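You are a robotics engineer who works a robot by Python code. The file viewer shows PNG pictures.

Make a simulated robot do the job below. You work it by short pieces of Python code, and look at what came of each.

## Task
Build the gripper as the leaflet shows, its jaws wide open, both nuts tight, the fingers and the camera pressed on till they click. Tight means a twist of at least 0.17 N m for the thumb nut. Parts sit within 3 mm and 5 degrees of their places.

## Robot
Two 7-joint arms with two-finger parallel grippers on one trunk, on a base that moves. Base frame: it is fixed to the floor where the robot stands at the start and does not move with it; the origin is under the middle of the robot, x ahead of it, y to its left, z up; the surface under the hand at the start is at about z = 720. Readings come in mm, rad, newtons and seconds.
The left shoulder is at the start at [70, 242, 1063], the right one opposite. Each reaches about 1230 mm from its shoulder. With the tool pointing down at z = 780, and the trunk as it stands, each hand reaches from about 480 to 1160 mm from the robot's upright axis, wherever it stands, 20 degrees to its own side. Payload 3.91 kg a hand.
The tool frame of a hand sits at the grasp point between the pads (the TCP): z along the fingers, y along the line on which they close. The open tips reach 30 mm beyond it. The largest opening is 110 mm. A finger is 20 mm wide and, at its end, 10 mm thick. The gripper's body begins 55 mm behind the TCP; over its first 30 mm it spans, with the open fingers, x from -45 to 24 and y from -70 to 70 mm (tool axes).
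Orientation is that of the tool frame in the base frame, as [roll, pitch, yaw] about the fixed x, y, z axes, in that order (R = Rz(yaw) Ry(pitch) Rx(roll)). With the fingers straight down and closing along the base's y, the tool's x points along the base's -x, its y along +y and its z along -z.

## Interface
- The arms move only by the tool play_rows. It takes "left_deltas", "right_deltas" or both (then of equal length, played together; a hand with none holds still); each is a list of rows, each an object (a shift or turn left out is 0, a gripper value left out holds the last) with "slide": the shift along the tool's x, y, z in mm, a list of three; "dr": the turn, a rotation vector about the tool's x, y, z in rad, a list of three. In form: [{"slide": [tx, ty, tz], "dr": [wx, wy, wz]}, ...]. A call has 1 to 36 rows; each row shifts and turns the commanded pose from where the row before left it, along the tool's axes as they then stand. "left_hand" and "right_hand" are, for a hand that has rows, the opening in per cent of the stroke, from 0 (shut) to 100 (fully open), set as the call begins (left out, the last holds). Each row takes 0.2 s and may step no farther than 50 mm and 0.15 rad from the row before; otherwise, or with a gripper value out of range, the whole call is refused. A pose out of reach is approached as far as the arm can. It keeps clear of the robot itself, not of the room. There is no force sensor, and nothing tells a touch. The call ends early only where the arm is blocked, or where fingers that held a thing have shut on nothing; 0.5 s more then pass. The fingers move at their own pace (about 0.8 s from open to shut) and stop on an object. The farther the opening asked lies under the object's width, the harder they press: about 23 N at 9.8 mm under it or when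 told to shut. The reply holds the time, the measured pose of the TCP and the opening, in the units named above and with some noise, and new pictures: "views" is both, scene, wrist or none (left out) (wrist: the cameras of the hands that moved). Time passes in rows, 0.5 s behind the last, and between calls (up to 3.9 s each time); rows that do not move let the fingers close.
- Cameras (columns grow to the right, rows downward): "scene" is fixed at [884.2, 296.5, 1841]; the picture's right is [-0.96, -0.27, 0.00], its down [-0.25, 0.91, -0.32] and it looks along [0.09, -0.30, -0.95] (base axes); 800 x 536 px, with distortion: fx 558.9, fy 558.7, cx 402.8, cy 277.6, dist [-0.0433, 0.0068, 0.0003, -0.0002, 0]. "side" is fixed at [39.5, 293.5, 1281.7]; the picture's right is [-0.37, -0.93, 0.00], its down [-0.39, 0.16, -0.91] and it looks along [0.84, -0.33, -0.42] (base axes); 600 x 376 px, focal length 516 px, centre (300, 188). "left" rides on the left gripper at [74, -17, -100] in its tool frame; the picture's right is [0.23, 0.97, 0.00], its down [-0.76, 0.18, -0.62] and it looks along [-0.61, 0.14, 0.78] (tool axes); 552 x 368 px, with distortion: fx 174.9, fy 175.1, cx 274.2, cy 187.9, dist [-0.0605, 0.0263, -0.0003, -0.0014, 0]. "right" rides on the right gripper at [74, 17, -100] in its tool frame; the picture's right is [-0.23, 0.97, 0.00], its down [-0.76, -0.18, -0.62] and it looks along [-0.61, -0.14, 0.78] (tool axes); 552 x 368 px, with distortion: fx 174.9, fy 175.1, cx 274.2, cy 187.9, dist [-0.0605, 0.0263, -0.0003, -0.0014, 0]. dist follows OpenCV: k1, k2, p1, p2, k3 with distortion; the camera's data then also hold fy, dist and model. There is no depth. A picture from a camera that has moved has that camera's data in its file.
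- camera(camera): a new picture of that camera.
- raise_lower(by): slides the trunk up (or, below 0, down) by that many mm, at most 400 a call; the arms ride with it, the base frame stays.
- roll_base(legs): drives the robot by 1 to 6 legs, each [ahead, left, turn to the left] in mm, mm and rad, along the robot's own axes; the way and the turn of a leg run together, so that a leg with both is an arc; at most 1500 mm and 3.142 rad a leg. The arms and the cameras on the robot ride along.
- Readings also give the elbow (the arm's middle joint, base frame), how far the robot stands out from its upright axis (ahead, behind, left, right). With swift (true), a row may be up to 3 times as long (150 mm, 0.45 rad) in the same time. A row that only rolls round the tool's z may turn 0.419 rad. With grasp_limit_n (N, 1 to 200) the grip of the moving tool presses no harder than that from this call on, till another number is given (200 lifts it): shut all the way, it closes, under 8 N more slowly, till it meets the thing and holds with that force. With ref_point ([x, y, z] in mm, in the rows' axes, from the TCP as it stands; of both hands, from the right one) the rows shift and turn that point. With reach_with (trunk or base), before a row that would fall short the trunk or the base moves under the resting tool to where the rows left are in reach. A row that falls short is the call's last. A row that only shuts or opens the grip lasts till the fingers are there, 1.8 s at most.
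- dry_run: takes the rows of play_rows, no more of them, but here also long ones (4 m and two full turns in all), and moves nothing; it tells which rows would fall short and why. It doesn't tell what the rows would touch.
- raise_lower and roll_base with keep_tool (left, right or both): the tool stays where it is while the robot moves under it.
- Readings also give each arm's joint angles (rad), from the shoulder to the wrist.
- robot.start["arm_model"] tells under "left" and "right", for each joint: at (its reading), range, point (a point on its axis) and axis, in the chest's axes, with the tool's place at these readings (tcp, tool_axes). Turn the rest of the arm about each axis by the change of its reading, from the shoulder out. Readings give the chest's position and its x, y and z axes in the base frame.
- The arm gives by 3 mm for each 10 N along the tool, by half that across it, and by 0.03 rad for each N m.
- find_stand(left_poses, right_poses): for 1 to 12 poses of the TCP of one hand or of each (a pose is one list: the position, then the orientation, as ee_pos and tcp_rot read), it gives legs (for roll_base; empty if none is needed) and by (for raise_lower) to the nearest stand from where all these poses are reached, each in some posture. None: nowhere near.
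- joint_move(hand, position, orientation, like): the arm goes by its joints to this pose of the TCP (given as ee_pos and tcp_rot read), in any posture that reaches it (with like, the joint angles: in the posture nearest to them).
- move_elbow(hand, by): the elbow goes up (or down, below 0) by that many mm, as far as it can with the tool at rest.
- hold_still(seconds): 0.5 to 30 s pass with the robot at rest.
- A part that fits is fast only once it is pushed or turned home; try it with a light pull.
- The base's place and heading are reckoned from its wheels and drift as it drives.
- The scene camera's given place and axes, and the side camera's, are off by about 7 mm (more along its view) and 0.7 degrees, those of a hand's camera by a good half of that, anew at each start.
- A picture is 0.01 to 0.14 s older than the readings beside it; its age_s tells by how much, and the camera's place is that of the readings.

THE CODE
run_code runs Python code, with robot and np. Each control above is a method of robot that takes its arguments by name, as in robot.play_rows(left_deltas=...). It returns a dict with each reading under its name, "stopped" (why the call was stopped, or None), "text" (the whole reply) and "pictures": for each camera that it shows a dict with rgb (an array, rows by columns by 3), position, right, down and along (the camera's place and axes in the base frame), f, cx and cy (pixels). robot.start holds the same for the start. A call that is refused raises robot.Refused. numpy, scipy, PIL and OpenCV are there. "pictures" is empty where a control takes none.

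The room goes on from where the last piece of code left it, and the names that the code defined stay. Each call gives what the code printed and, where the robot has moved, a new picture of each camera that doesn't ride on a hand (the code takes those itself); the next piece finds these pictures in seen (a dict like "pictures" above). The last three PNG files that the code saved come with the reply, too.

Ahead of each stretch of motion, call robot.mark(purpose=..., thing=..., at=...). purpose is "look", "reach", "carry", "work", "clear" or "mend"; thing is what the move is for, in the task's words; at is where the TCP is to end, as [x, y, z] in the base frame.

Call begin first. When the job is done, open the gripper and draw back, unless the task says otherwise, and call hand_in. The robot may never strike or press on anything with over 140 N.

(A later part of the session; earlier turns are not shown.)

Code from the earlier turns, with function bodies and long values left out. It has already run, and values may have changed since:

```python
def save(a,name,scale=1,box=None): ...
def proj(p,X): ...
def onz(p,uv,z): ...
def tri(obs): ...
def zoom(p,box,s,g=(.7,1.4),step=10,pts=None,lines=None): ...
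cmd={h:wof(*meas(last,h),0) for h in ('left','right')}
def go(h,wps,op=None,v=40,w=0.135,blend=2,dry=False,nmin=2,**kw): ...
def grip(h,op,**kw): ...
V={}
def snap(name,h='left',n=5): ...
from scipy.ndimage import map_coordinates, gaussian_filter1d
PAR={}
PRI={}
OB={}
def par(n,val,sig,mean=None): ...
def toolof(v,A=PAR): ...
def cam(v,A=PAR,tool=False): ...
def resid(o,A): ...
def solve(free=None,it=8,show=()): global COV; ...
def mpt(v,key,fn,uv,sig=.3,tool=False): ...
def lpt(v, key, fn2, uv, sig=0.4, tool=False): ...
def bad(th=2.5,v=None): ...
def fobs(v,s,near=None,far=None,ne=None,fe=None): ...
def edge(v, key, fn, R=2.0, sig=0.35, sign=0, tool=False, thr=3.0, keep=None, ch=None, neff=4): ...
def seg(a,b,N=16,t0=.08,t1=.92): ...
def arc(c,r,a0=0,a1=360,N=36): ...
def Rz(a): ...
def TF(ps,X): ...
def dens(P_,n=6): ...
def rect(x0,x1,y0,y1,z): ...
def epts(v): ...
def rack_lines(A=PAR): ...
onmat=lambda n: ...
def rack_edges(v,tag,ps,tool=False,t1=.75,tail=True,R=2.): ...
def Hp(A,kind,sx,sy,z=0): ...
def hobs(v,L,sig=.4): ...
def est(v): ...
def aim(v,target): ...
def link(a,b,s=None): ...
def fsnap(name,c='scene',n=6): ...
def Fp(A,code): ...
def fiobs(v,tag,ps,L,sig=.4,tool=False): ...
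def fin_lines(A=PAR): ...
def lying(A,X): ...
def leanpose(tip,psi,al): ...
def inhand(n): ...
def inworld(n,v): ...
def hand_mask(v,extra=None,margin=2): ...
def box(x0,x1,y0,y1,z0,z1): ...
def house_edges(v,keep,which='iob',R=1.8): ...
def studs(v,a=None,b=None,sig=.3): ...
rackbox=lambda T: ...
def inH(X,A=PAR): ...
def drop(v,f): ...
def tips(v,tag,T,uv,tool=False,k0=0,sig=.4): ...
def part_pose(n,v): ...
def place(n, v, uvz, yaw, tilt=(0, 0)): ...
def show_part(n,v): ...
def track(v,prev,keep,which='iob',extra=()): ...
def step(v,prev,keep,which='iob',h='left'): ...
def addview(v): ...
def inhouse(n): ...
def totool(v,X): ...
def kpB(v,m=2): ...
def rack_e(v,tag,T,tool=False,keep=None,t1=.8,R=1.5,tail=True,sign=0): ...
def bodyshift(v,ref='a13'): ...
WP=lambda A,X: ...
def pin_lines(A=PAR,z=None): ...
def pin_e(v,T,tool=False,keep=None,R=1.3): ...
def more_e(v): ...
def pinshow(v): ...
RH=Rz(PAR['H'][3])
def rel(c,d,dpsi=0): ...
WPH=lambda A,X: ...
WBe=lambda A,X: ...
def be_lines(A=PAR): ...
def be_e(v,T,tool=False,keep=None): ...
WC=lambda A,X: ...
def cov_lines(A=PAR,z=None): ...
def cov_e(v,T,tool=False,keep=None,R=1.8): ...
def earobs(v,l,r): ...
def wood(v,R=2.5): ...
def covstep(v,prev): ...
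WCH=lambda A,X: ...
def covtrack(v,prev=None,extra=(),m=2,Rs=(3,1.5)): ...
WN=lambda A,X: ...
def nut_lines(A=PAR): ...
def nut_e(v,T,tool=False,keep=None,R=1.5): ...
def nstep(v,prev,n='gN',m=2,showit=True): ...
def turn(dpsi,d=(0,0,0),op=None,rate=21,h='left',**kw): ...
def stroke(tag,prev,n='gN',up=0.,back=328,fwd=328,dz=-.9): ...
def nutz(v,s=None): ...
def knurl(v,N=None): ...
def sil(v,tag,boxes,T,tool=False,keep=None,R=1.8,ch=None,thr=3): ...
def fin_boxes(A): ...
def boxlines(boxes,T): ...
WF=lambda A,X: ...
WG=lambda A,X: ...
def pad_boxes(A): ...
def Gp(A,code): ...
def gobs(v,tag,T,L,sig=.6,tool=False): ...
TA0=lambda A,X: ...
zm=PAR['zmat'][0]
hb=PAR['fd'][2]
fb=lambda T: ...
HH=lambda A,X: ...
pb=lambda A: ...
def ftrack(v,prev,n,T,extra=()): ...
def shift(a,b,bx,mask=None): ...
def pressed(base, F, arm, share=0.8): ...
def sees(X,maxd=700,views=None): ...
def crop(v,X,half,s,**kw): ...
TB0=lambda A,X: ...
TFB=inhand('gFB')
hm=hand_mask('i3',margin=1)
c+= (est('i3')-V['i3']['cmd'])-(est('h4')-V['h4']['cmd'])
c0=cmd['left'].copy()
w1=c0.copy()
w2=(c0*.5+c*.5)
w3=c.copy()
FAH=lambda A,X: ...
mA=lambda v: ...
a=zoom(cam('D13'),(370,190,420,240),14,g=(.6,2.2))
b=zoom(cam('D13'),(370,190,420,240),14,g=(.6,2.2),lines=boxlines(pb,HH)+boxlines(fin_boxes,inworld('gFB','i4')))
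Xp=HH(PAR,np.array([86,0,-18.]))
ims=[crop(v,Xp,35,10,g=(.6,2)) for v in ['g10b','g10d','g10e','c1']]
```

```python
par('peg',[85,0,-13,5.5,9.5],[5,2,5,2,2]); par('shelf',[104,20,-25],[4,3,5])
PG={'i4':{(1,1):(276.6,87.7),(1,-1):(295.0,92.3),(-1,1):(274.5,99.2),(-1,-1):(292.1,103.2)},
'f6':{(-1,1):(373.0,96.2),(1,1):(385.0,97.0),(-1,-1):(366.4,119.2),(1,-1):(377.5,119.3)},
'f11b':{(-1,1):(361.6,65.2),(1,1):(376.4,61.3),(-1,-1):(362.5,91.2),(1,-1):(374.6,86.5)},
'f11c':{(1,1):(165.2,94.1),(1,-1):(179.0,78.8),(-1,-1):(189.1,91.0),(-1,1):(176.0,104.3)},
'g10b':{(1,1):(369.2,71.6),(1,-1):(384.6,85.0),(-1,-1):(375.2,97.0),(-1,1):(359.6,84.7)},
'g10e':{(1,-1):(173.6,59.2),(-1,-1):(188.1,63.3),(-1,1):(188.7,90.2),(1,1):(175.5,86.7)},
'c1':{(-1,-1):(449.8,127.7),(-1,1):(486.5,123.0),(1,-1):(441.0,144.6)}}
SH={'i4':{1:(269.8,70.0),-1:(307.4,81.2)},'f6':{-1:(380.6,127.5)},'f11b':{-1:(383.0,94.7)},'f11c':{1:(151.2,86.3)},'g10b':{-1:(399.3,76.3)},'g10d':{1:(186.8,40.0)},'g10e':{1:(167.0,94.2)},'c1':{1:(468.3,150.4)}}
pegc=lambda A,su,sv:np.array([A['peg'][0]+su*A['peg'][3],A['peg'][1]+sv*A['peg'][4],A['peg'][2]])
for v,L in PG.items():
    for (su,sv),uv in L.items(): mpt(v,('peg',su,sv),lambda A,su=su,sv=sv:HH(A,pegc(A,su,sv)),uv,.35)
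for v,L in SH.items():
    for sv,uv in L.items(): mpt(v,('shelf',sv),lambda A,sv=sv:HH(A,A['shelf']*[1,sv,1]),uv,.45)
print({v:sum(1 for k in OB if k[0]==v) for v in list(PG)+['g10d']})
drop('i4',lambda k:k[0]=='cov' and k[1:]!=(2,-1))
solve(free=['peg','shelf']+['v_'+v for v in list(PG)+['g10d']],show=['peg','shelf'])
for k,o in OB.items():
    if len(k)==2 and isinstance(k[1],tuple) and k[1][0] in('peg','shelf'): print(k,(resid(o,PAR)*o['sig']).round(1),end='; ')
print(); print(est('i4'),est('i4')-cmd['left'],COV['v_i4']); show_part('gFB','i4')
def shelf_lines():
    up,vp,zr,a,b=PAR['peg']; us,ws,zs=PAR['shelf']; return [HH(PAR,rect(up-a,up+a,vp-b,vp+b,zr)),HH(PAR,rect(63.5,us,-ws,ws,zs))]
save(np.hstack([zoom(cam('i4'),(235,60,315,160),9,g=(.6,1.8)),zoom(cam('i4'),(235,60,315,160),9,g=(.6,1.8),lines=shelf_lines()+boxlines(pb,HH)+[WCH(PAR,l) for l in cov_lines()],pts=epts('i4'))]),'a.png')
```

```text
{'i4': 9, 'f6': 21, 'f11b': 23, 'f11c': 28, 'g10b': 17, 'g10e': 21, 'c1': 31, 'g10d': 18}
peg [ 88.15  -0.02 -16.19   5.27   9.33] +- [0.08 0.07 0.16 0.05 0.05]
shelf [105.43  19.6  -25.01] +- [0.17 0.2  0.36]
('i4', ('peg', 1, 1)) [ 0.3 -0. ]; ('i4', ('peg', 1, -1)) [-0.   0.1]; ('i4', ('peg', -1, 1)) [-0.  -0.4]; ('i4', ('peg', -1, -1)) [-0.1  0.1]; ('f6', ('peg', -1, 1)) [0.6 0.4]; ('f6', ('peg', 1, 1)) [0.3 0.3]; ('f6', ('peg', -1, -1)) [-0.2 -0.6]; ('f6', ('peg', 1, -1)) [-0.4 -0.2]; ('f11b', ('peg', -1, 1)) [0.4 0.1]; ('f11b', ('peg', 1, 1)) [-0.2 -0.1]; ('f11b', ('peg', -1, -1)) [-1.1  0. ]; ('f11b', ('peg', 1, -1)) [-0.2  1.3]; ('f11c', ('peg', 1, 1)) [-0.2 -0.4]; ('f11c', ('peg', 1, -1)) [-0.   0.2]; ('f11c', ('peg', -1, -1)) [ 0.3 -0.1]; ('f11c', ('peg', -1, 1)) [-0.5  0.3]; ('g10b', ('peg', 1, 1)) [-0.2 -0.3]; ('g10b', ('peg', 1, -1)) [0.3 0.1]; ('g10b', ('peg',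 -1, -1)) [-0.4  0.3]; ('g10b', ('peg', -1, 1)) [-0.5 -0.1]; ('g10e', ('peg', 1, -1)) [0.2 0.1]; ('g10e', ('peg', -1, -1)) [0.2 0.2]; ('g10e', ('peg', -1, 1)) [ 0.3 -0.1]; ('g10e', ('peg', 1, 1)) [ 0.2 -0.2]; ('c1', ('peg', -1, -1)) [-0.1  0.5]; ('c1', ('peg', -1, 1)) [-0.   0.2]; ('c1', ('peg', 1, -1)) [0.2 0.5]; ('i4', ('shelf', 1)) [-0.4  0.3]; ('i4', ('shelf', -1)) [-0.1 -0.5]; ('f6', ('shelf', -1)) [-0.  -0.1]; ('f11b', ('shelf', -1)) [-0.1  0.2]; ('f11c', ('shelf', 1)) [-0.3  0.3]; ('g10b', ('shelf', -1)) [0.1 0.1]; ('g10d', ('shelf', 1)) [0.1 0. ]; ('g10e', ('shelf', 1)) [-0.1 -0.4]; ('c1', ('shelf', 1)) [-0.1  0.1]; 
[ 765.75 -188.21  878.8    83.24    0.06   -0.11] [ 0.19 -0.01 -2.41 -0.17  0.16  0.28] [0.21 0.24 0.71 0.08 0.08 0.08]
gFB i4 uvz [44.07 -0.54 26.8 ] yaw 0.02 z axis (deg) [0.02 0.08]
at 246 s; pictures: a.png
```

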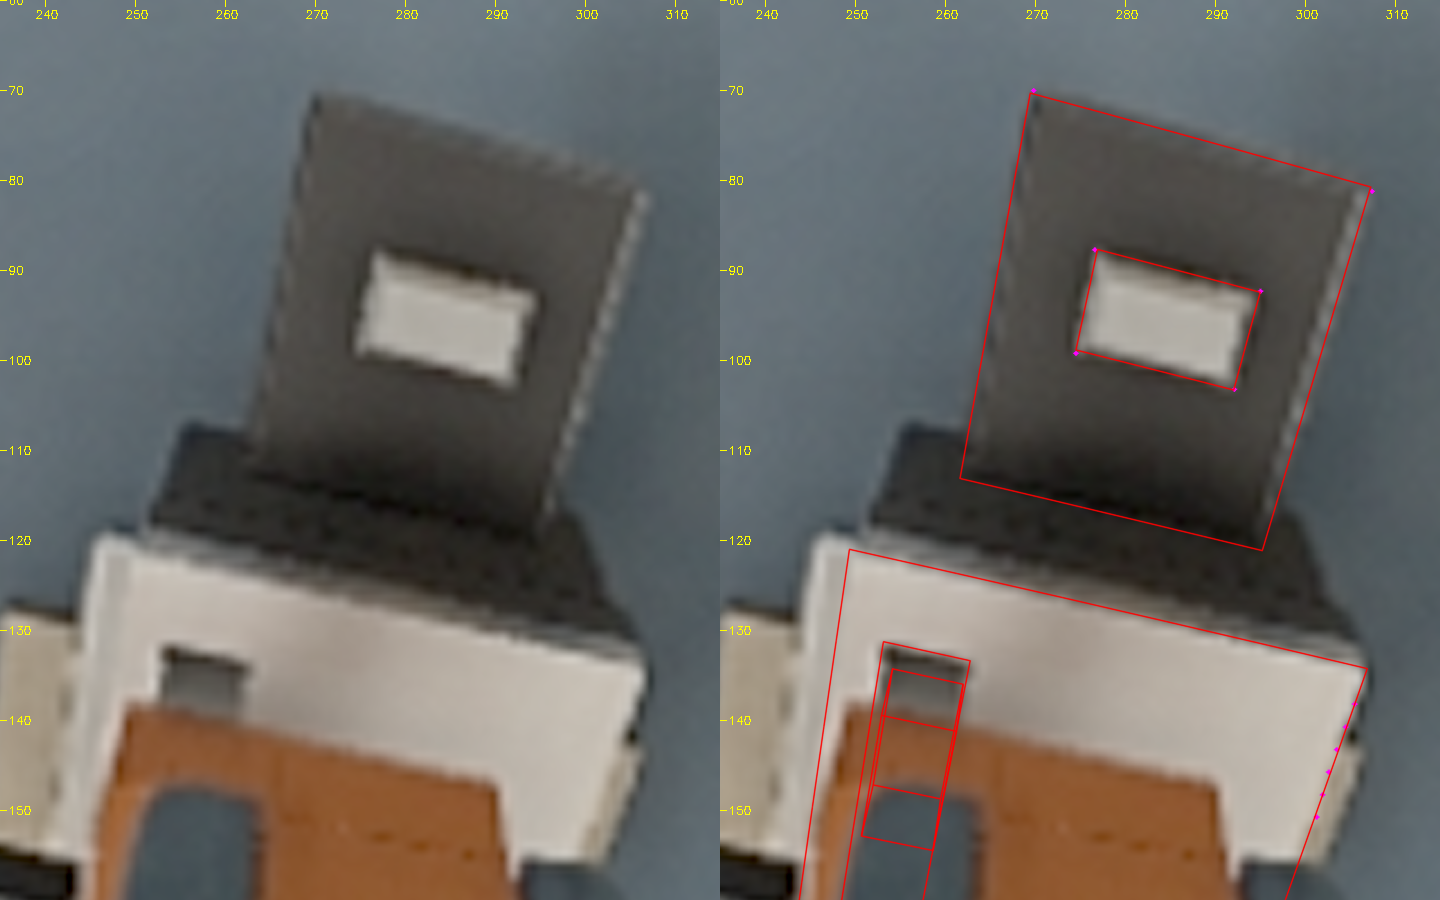

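```python
from scipy.optimize import least_squares
from scipy.ndimage import gaussian_filter, spline_filter
def gimg(v):
    if 'g' not in V[v]: V[v]['g']=spline_filter(gaussian_filter(V[v]['f32'].mean(-1).astype(float),.7),3)
    return V[v]['g']
def reltrack(v,prev,X,dz=None,hw=4,verbose=False):
    d=V[v]['cmd'][:3]-V[prev]['cmd'][:3]
    if dz is not None: d=np.array([0,0,dz])
    PAR['v_'+v][:3]=toolof(prev)[0]+d-V[v]['t0']; PRI['v_'+v][0][:3]=PAR['v_'+prev][:3]; PRI['v_'+v][1][:3]=2
    Y,Xg=np.mgrid[-hw:hw+1,-hw:hw+1]; smp=lambda v,q:map_coordinates(gimg(v),[Y+q[1],Xg+q[0]],order=3,prefilter=False,mode='mirror').ravel()
    for it in range(2):
        for i,x in enumerate(X):
            q0=proj(cam(prev),x[None])[0]; q1=proj(cam(v),x[None])[0]; a=smp(prev,q0)
            r=least_squares(lambda p:smp(v,q1+p[:2])*p[2]+p[3]-a,[.01,.01,1,0.1])
            OB.pop((v,('rt',i)),None)
            if np.std(r.fun)<.3*np.std(a) and np.abs(r.x[:2]).max()<4: mpt(v,('rt',i),lambda A,x=x:x,q1+r.x[:2],.15)
        solve(free=['v_'+v],it=5)
    rs=np.array([resid(o,PAR)*.15 for k,o in OB.items() if k[0]==v and k[1][0]=='rt'])
    print(v,'n',len(rs),'rms px %.2f'%np.sqrt((rs**2).mean()),'moved',toolof(v)[0]-toolof(prev)[0],'asked',V[v]['cmd'][:3]-V[prev]['cmd'][:3],'+-',COV['v_'+v][:3]); print('  est',est(v),'est-cmd',est(v)-V[v]['cmd'])
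    if verbose: print(rs)
link('h4','i4',.5); solve(free=['v_i4']); show_part('gFB','i4'); print(est('i4')-cmd['left'])
LB=np.vstack([HH(PAR,np.array([pegc(PAR,1,1),pegc(PAR,1,-1),pegc(PAR,-1,1),pegc(PAR,-1,-1),PAR['shelf'],PAR['shelf']*[1,-1,1],[63.2,29.5,2],[63.2,-28.6,8.5],[0,39.9,23],[12,51,5]])),np.ravel(onz(cam('i4'),(384.5,51.5),zm+2))])
c1=place('gFB','i4',[43.9,.2,24],0); c2=place('gFB','i4',[43.9,.2,15],0); print(c1,c2)
go('left',[c1,c2],v=[3.5,3])
snap('i5'); addview('i5'); reltrack('i5','i4',LB,verbose=True); show_part('gFB','i5')
save(zoom(cam('i5'),(200,40,400,220),6,lines=boxlines(fin_boxes,inworld('gFB','i5')),pts=epts('i5')),'a.png')
fsnap('D14','side'); a=zoom(cam('D14'),(370,190,420,240),14,g=(.6,2.2)); b=zoom(cam('D14'),(370,190,420,240),14,g=(.6,2.2),lines=boxlines(pb,HH)+boxlines(fin_boxes,inworld('gFB','i5')))
save(np.hstack([a,b]),'c.png')
```

```text
gFB i4 uvz [44.16 -0.36 27.63] yaw 0.01 z axis (deg) [0.01 0.09]
[ 0.36 -0.12 -1.59 -0.18  0.16  0.29]
[ 766.08 -187.98  877.58   83.4    -0.13   -0.47] [ 766.08 -187.98  868.58   83.4    -0.13   -0.47]
t 247.8 left meas [ 766.   -188.2   865.5    83.23   -0.14   -0.65] err [-0.08 -0.22 -3.08 -0.17 -0.01 -0.18] w 23.5 stop None
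   q [1.649, 0.586, -1.937, 2.157, -1.721, 1.262, -0.11] elbow [715.3, 288.7, 1215.2] chest [191.8, -230.1, 1191.8]
i5 n 9 rms px 0.17 moved [ -0.44  -0.48 -13.01] asked [  0.51   0.21 -12.63] +- [0.1  0.13 0.18]
  est [ 765.49 -188.79  866.61   83.28   -0.14   -0.64] est-cmd [-0.59 -0.81 -1.97 -0.12 -0.01 -0.17]
[[-0.33  0.33]
 [ 0.11 -0.06]
 [-0.23 -0.03]
 [ 0.39  0.07]
 [ 0.01  0.15]
 [ 0.12 -0.16]
 [ 0.03 -0.01]
 [-0.11 -0.15]
 [ 0.02 -0.08]]
gFB i5 uvz [44.79 -0.26 14.61] yaw 0.06 z axis (deg) [-0.11 -0.48]
at 248 s; pictures: scene, side, a.png, c.png
```

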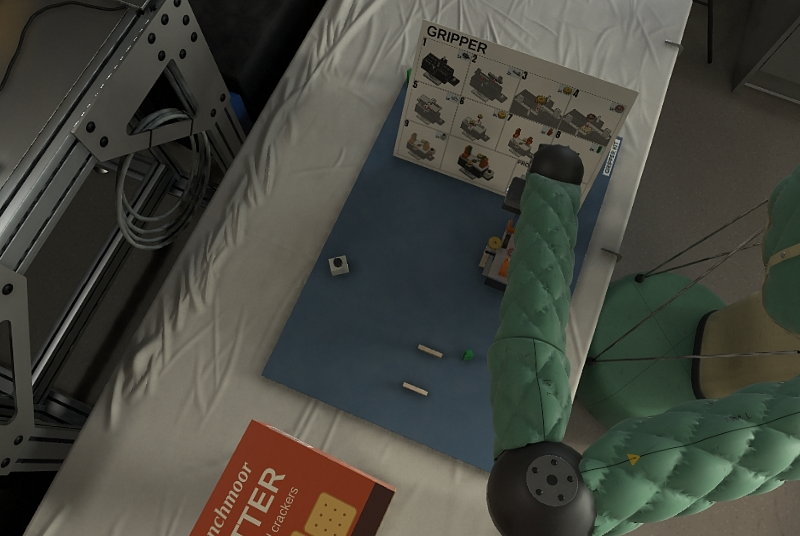

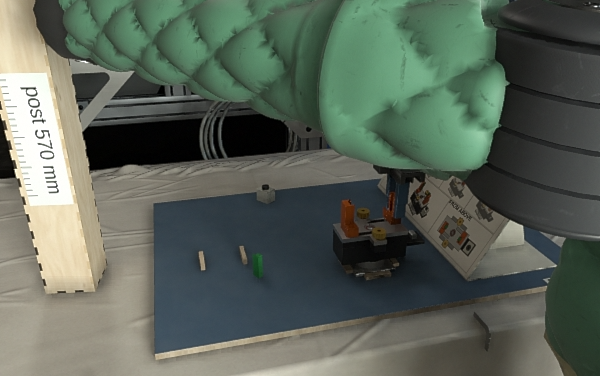

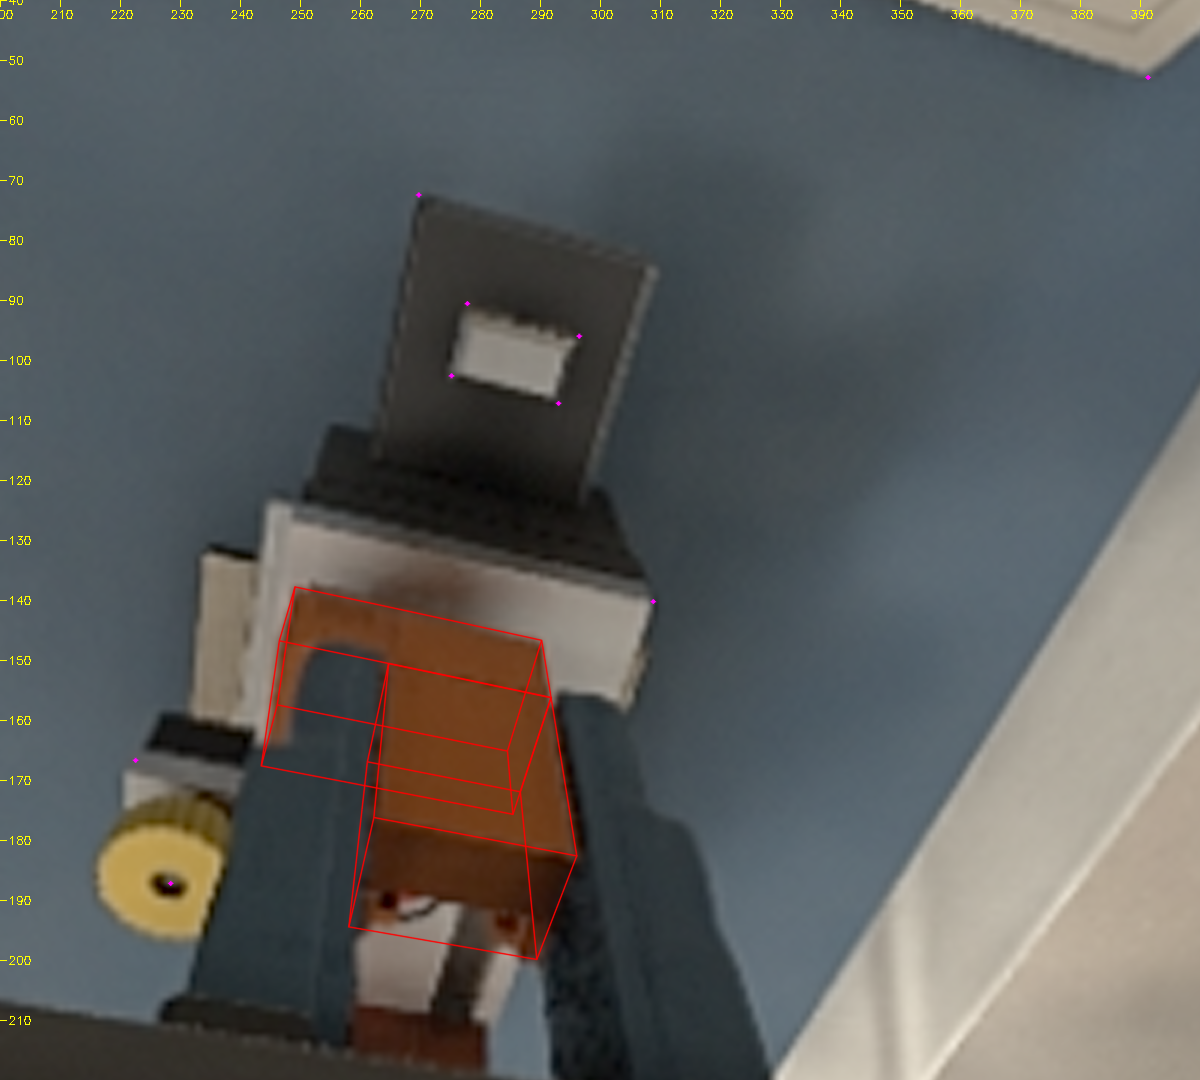

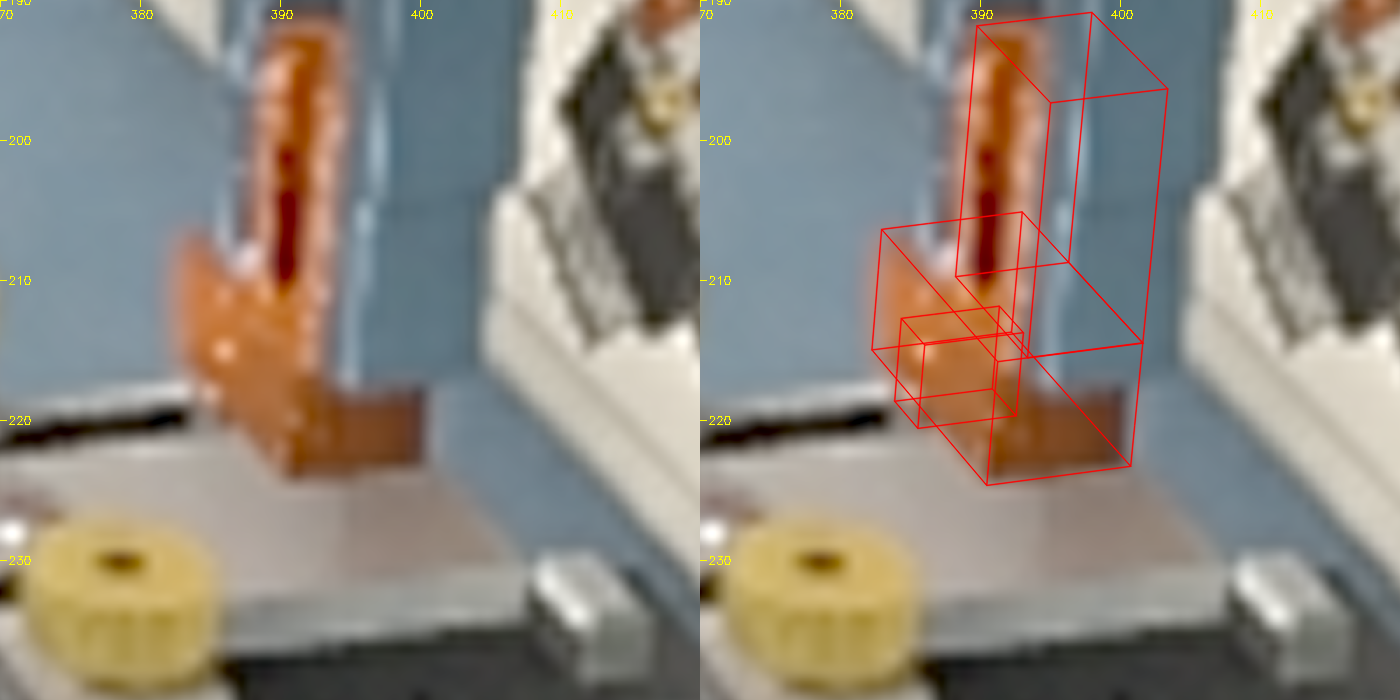

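```python
baseB=place('gFB','i5',[44.3,0,8.8],0); baseB[4:6]=(baseB[4:6]+cmd['left'][4:6])/2
armB=RH@np.array([-2.4,19,0]); cp=pressed(baseB,48,armB); print(baseB,cp)
robot.mark(purpose='work',thing='second finger',at=[float(x) for x in baseB[:3]])
go('left',[baseB,cp],v=[3,4],blend=1)
snap('i6'); addview('i6'); reltrack('i6','i5',LB,dz=-5.7); show_part('gFB','i6')
save(zoom(cam('i6'),(200,40,400,220),6,lines=boxlines(fin_boxes,inworld('gFB','i6')),pts=epts('i6')),'a.png')
fsnap('D15','side'); a=zoom(cam('D15'),(370,190,420,240),14,g=(.6,2.2)); b=zoom(cam('D15'),(370,190,420,240),14,g=(.6,2.2),lines=boxlines(fin_boxes,inworld('gFB','i6')))
save(np.hstack([a,b]),'c.png')
```

```text
[ 766.79 -187.67  862.77   83.34   -0.04   -0.24] [ 766.79 -187.67  848.37   83.34   -0.05    1.02]
t 249.4 left meas [ 766.3  -187.4   860.5    83.11    0.12    0.08] err [-0.49  0.27 12.13 -0.22  0.18 -0.94] w 23.5 stop None
   q [1.635, 0.585, -1.937, 2.138, -1.714, 1.264, -0.129] elbow [718.9, 287.2, 1210.4] chest [189.6, -229.7, 1192.2]
i6 n 11 rms px 0.29 moved [ 1.28  1.04 -5.97] asked [  0.71   0.32 -20.21] +- [0.09 0.12 0.17]
  est [ 766.77 -187.75  860.64   83.16    0.15   -0.  ] est-cmd [-0.02 -0.08 12.28 -0.18  0.2  -1.02]
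gFB i6 uvz [43.42  0.32  8.65] yaw -0.06 z axis (deg) [0.1 0.2]
at 249 s; pictures: scene, side, a.png, c.png
```

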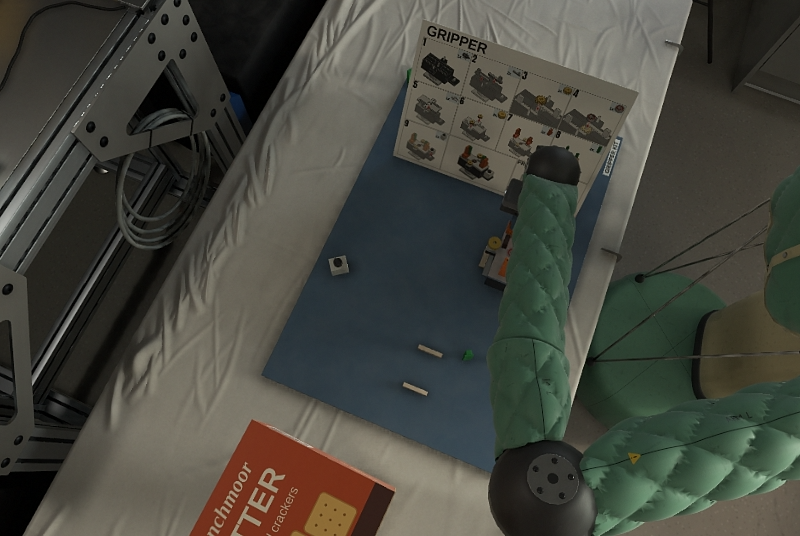

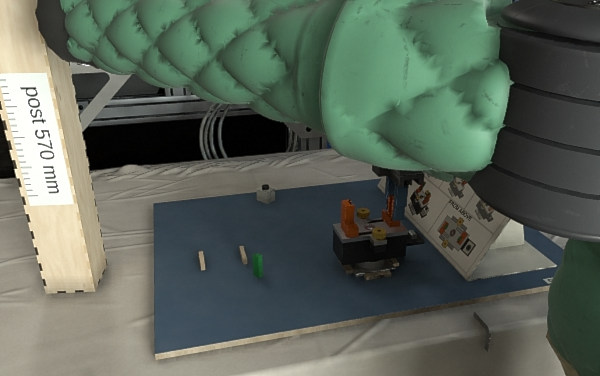

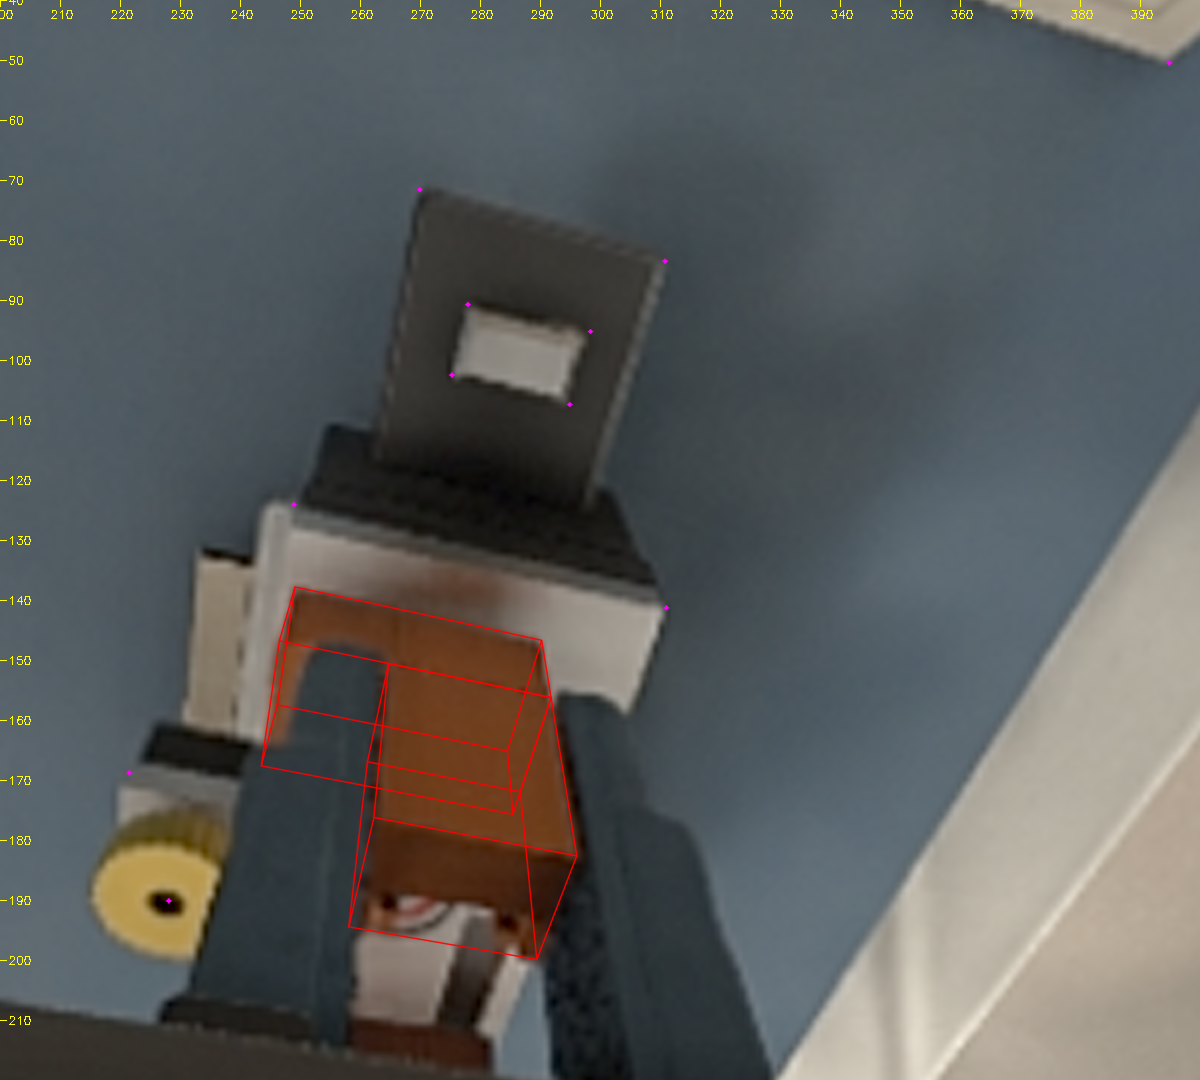

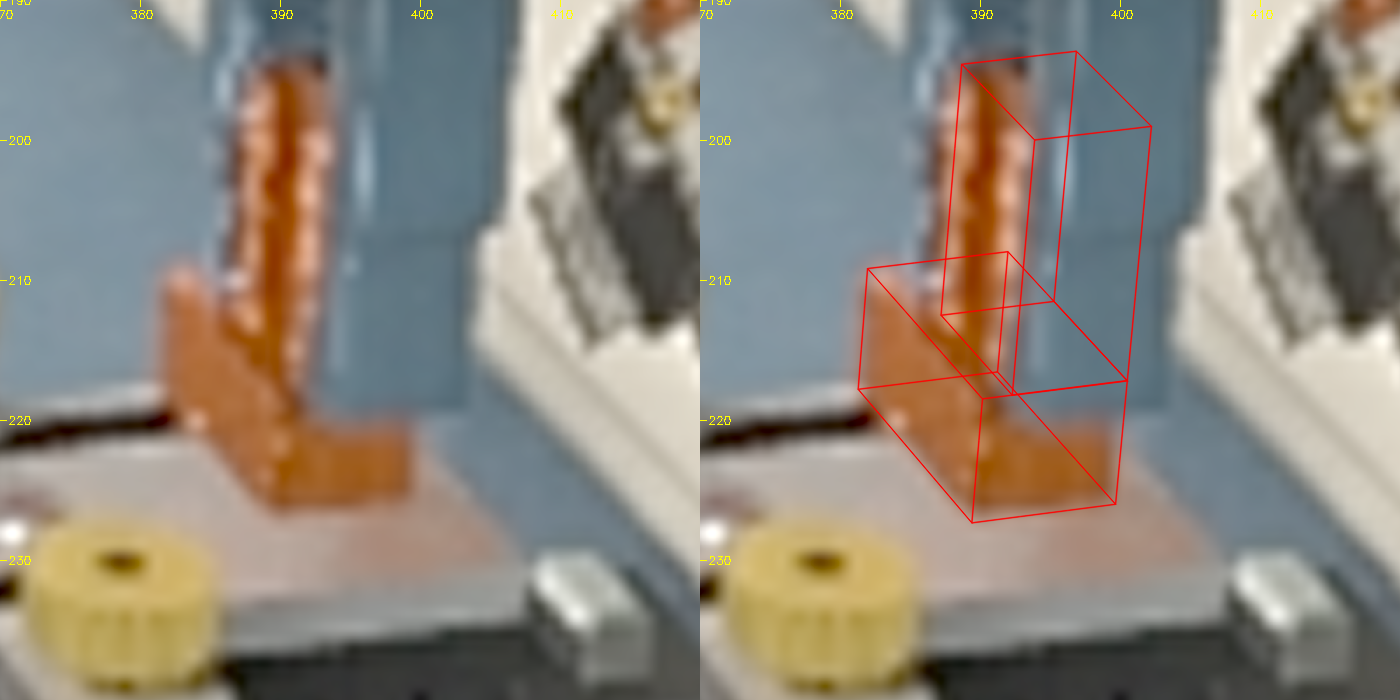

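```python
baseB[2]=est('i6')[2]+1.9; baseB=rel(baseB,[.3,0,0])
go('left',[baseB,rel(baseB,[0,0,2.6])],v=[5,1.3],blend=1)
snap('i7'); addview('i7'); reltrack('i7','i6',LB,dz=1); show_part('gFB','i7')
save(np.hstack([zoom(cam(v),(230,115,320,215),8,lines=boxlines(fin_boxes,inworld('gFB',v))) for v in ('i6','i7')]),'a.png')
fsnap('D16','side'); a=zoom(cam('D15'),(370,190,420,240),14,g=(.6,2.2)); b=zoom(cam('D16'),(370,190,420,240),14,g=(.6,2.2))
save(np.hstack([a,b]),'c.png')
print('in hand',shift('i6','i7',(262,172,296,190)))
```

```text
t 250.9 left meas [ 767.8  -187.1   860.2    83.11    0.1    -0.16] err [ 1.05  0.86 -4.94 -0.22  0.14  0.08] w 23.5 stop None
   q [1.637, 0.586, -1.934, 2.149, -1.717, 1.267, -0.12] elbow [715.2, 288.7, 1210.6] chest [192.8, -229.1, 1191.7]
i7 n 11 rms px 0.08 moved [-0.12 -0.04  0.28] asked [-0.04 -0.3  16.78] +- [0.09 0.11 0.16]
  est [ 766.65 -187.79  860.93   83.09    0.03   -0.1 ] est-cmd [-0.11  0.18 -4.22 -0.24  0.08  0.14]
gFB i7 uvz [43.57  0.3   8.93] yaw -0.12 z axis (deg) [-0.01  0.08]
in hand (array([-0.01, -0.01,  1.02,  0.44]), np.float64(0.49))
at 251 s; pictures: scene, side, a.png, c.png
```

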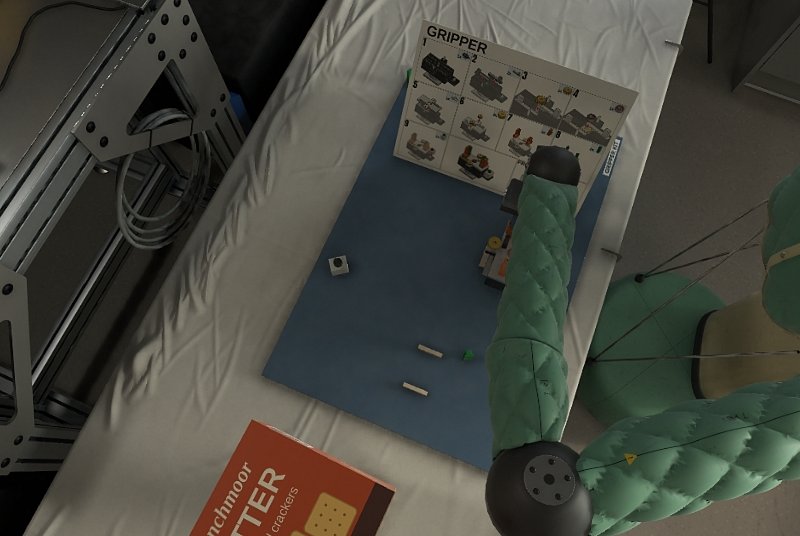

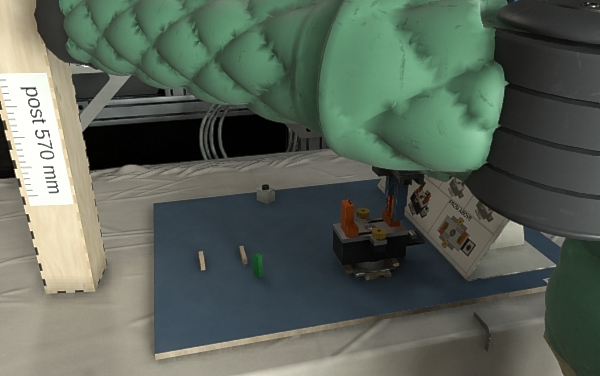

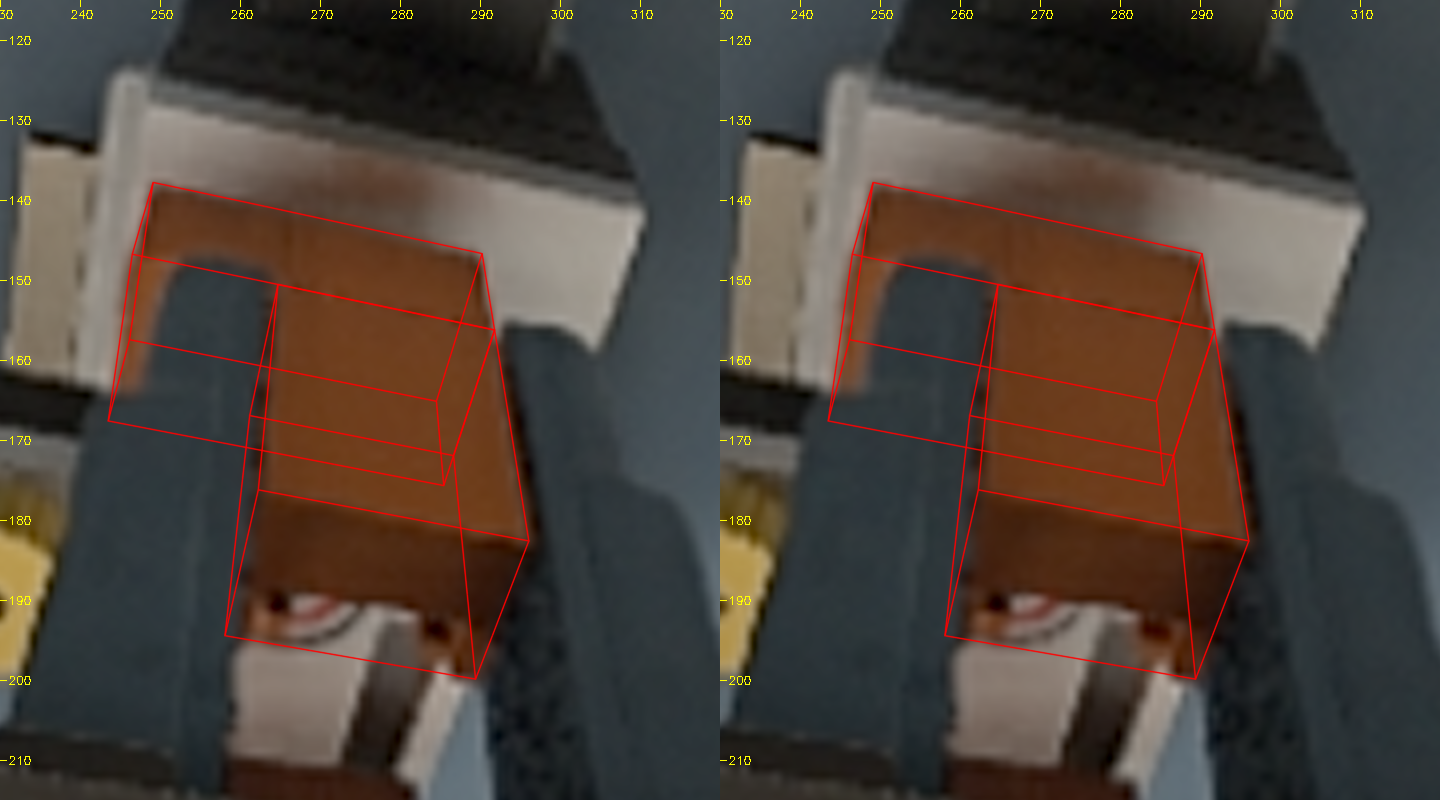

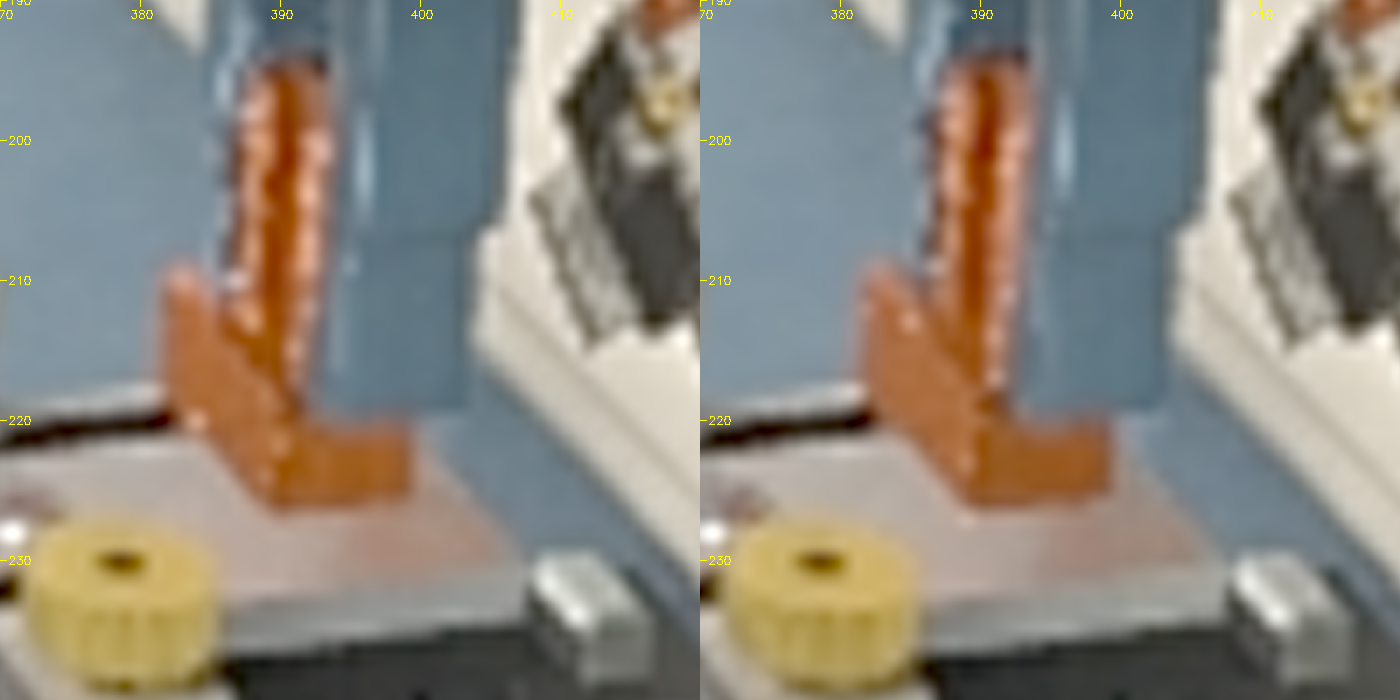

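```python
print({k:PAR[k] for k in PAR if not k.startswith(('v_','p_','gFAh'))})
XP=[1090,-533,755]; print(sees(XP,900))
r=robot.hold_still if False else None
snap('r2','right'); addview('r2')
save(zoom(cam('r2'),(0,0,552,368),3,step=20),'a.png')
save(np.hstack([crop('S3',XP,15,16,g=(.6,2)),crop('r2',XP,15,16,g=(.6,2)),crop('right1',XP,15,16,g=(.6,2))]),'b.png')
```

```text
{'exleft': array([ 0.33, -1.84, -2.62, -0.14, -0.04,  0.23]), 'exright': array([-0.84,  0.1 , -2.4 , -0.13,  0.11, -0.03]), 'fw': array([9.74, 0.51]), 'zmat': array([731.24]), 'rk': array([-58.72,  12.95,   4.5 ,  -4.49,  -9.18,  10.47,   7.24,   4.  ,  32.62, -54.3 ]), 'rackA0': array([744.  , 197.03,   3.59]), 'H': array([ 771.87, -142.07,  802.76,  -96.91]), 'hd': array([58.26, 23.74, 63.4 , 28.91, 19.36,  9.35, 12.19]), 'stud': array([39.9 , 20.38,  3.  ]), 'sh': array([5.8, 4. ]), 'fd': array([10.31, 27.  , 18.6 , -6.08, 11.74, 55.98]), 'finA0': array([713.72, 147.17,  69.46]), 'rackA1': array([783.2 , 104.73,  33.23]), 'rackA2': array([720.17,  48.78, -24.96]), 'tw': array([1.45]), 'gA': array([  1.83,   0.07, -43.48,   0.51,  -0.05,  -0.29]), 'rackB0': array([1100.88,  121.15,  119.57]), 'gB': array([ -0.64,   0.05, -43.68,   0.15,  -0.05,   0.24]), 'rA': array([-44.09, -19.26, 179.88]), 'zfl': array([-11.11]), 'rB': array([43.92, 18.66,  0.21]), 'pd': array([9.96, 4.28, 1.29]), 'pin0': array([ 643.41, -239.56,   18.13]), 'gP': array([ -0.14,   0.  , -35.79,  15.13,  -0.09,  -0.02]), 'pinH': array([ -0.02,   0.28, -11.07,   4.01]), 'bd': array([ 7.6 , 11.  ,  4.17]), 'be0': array([844.78, -54.01]), 'br': array([6.  , 9.02]), 'gBe': array([  0.5 ,   0.01, -31.46,   0.  ,  -0.01,  -0.05]), 'cov0': array([ 995.33,   -8.26, -100.99]), 'cd': array([63.5 , 29.06, 12.09, 51.08, 39.91,  3.31, 11.36,  8.6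 ]), 'cs': array([ 2.11, 54.29, 14.24, 23.97]), 'gC': array([ -0.28,  -0.09, -31.53,  -0.14,   0.04,   0.17]), 'gC2': array([ -0.46,  -0.12, -31.27,  -0.18,  -0.03,   0.2 ]), 'ear': array([12.23, 50.22]), 'wb': array([-24.13, -52.61, -62.91]), 'covH': array([-0.3,  0.5,  0. ,  0. ]), 'nd': array([15.37, 12.26,  3.1 ]), 'nB0': array([819.38, 152.8 ]), 'gN': array([  0.14,   0.04, -33.9 ,   0.  ,  -0.1 ,   0.01]), 'nz_f7': array([  0.43, -40.17,  11.99]), 'nz_f8': array([  0.49, -40.2 ,  11.52]), 'nz_f9a': array([  0.46, -40.  ,  11.27]), 'nz_f9b': array([  0.52, -40.23,  10.46]), 'nz_f10a': array([  0.45, -39.98,  10.52]), 'nz_f10b': array([  0.52, -40.22,   9.63]), 'nz_f11a': array([  0.46, -40.03,   9.5 ]), 'nz_f11b': array([  0.44, -40.16,   9.49]), 'nz_f11c': array([  0.37, -40.24,   9.44]), 'nz_f11d': array([  0.44, -40.14,   8.55]), 'nz_f12a': array([  0.45, -40.  ,   8.56]), 'nz_f12b': array([  0.39, -40.14,   8.5 ]), 'nz_f12c': array([  0.39, -40.24,   8.68]), 'nz_f12d': array([  0.34, -40.15,   8.04]), 'nz_f12e': array([  0.38, -40.13,   7.73]), 'nz_f13': array([  0.25, -40.09,   8.05]), 'nA0': array([1009.07,  120.82]), 'gM': array([ -0.19,  -0.04, -34.21,   0.  ,   0.05,   0.19]), 'nz_g5': array([ 0.03, 39.87, 12.76]), 'nz_g6': array([ 0.09, 39.84, 11.55]), 'nz_g7a': array([ 0.03, 39.89, 11.83]), 'nz_g7b': array([ 0.04, 39.86, 10.47]), 'nz_g8a': array([ 0.04, 39.85, 10.76]), 'nz_g8b': array([ 0.06, 39.83,  9.54]), 'nz_g9a': array([ 0.04, 39.9 ,  9.81]), 'nz_g9b': array([ 0.07, 39.85,  8.77]), 'nz_g10a': array([ 0.1 , 40.06,  9.14]), 'nz_g10b': array([ 0.05, 39.81,  7.29]), 'nz_g10c': array([ 0.07, 40.07,  7.87]), 'nz_g10d': array([ 0.13, 40.03,  7.81]), 'nz_g10e': array([ 0.18, 39.96,  8.06]), 'nz_g11': array([ 0.19, 39.96,  7.94]), 'gd': array([ 1.37,  8.68, -9.89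,  5.08, 45.72]), 'padA0': array([805.7 ,  71.24, 112.46]), 'gFA': array([ -1.49,   0.18, -49.2 ,  -0.03,   0.09,   0.01]), 'finB0': array([1085.04, -197.59,  187.9 ]), 'gFB': array([  2.41,   0.1 , -49.24, 179.87,   0.18,   0.05]), 'finAH': array([-44.,   0.,   9., 180.,   0.,   0.]), 'peg': array([ 88.15,  -0.02, -16.19,   5.27,   9.33]), 'shelf': array([105.43,  19.6 , -25.01])}
[('left1', array([ 86., 132.]), 832), ('right1', array([285., 120.]), 528), ('right0', array([226., 209.]), 551), ('g10e', array([ 62., 244.]), 549), ('g11', array([ 63., 245.]), 550)]
at 251 s; pictures: a.png, b.png
```

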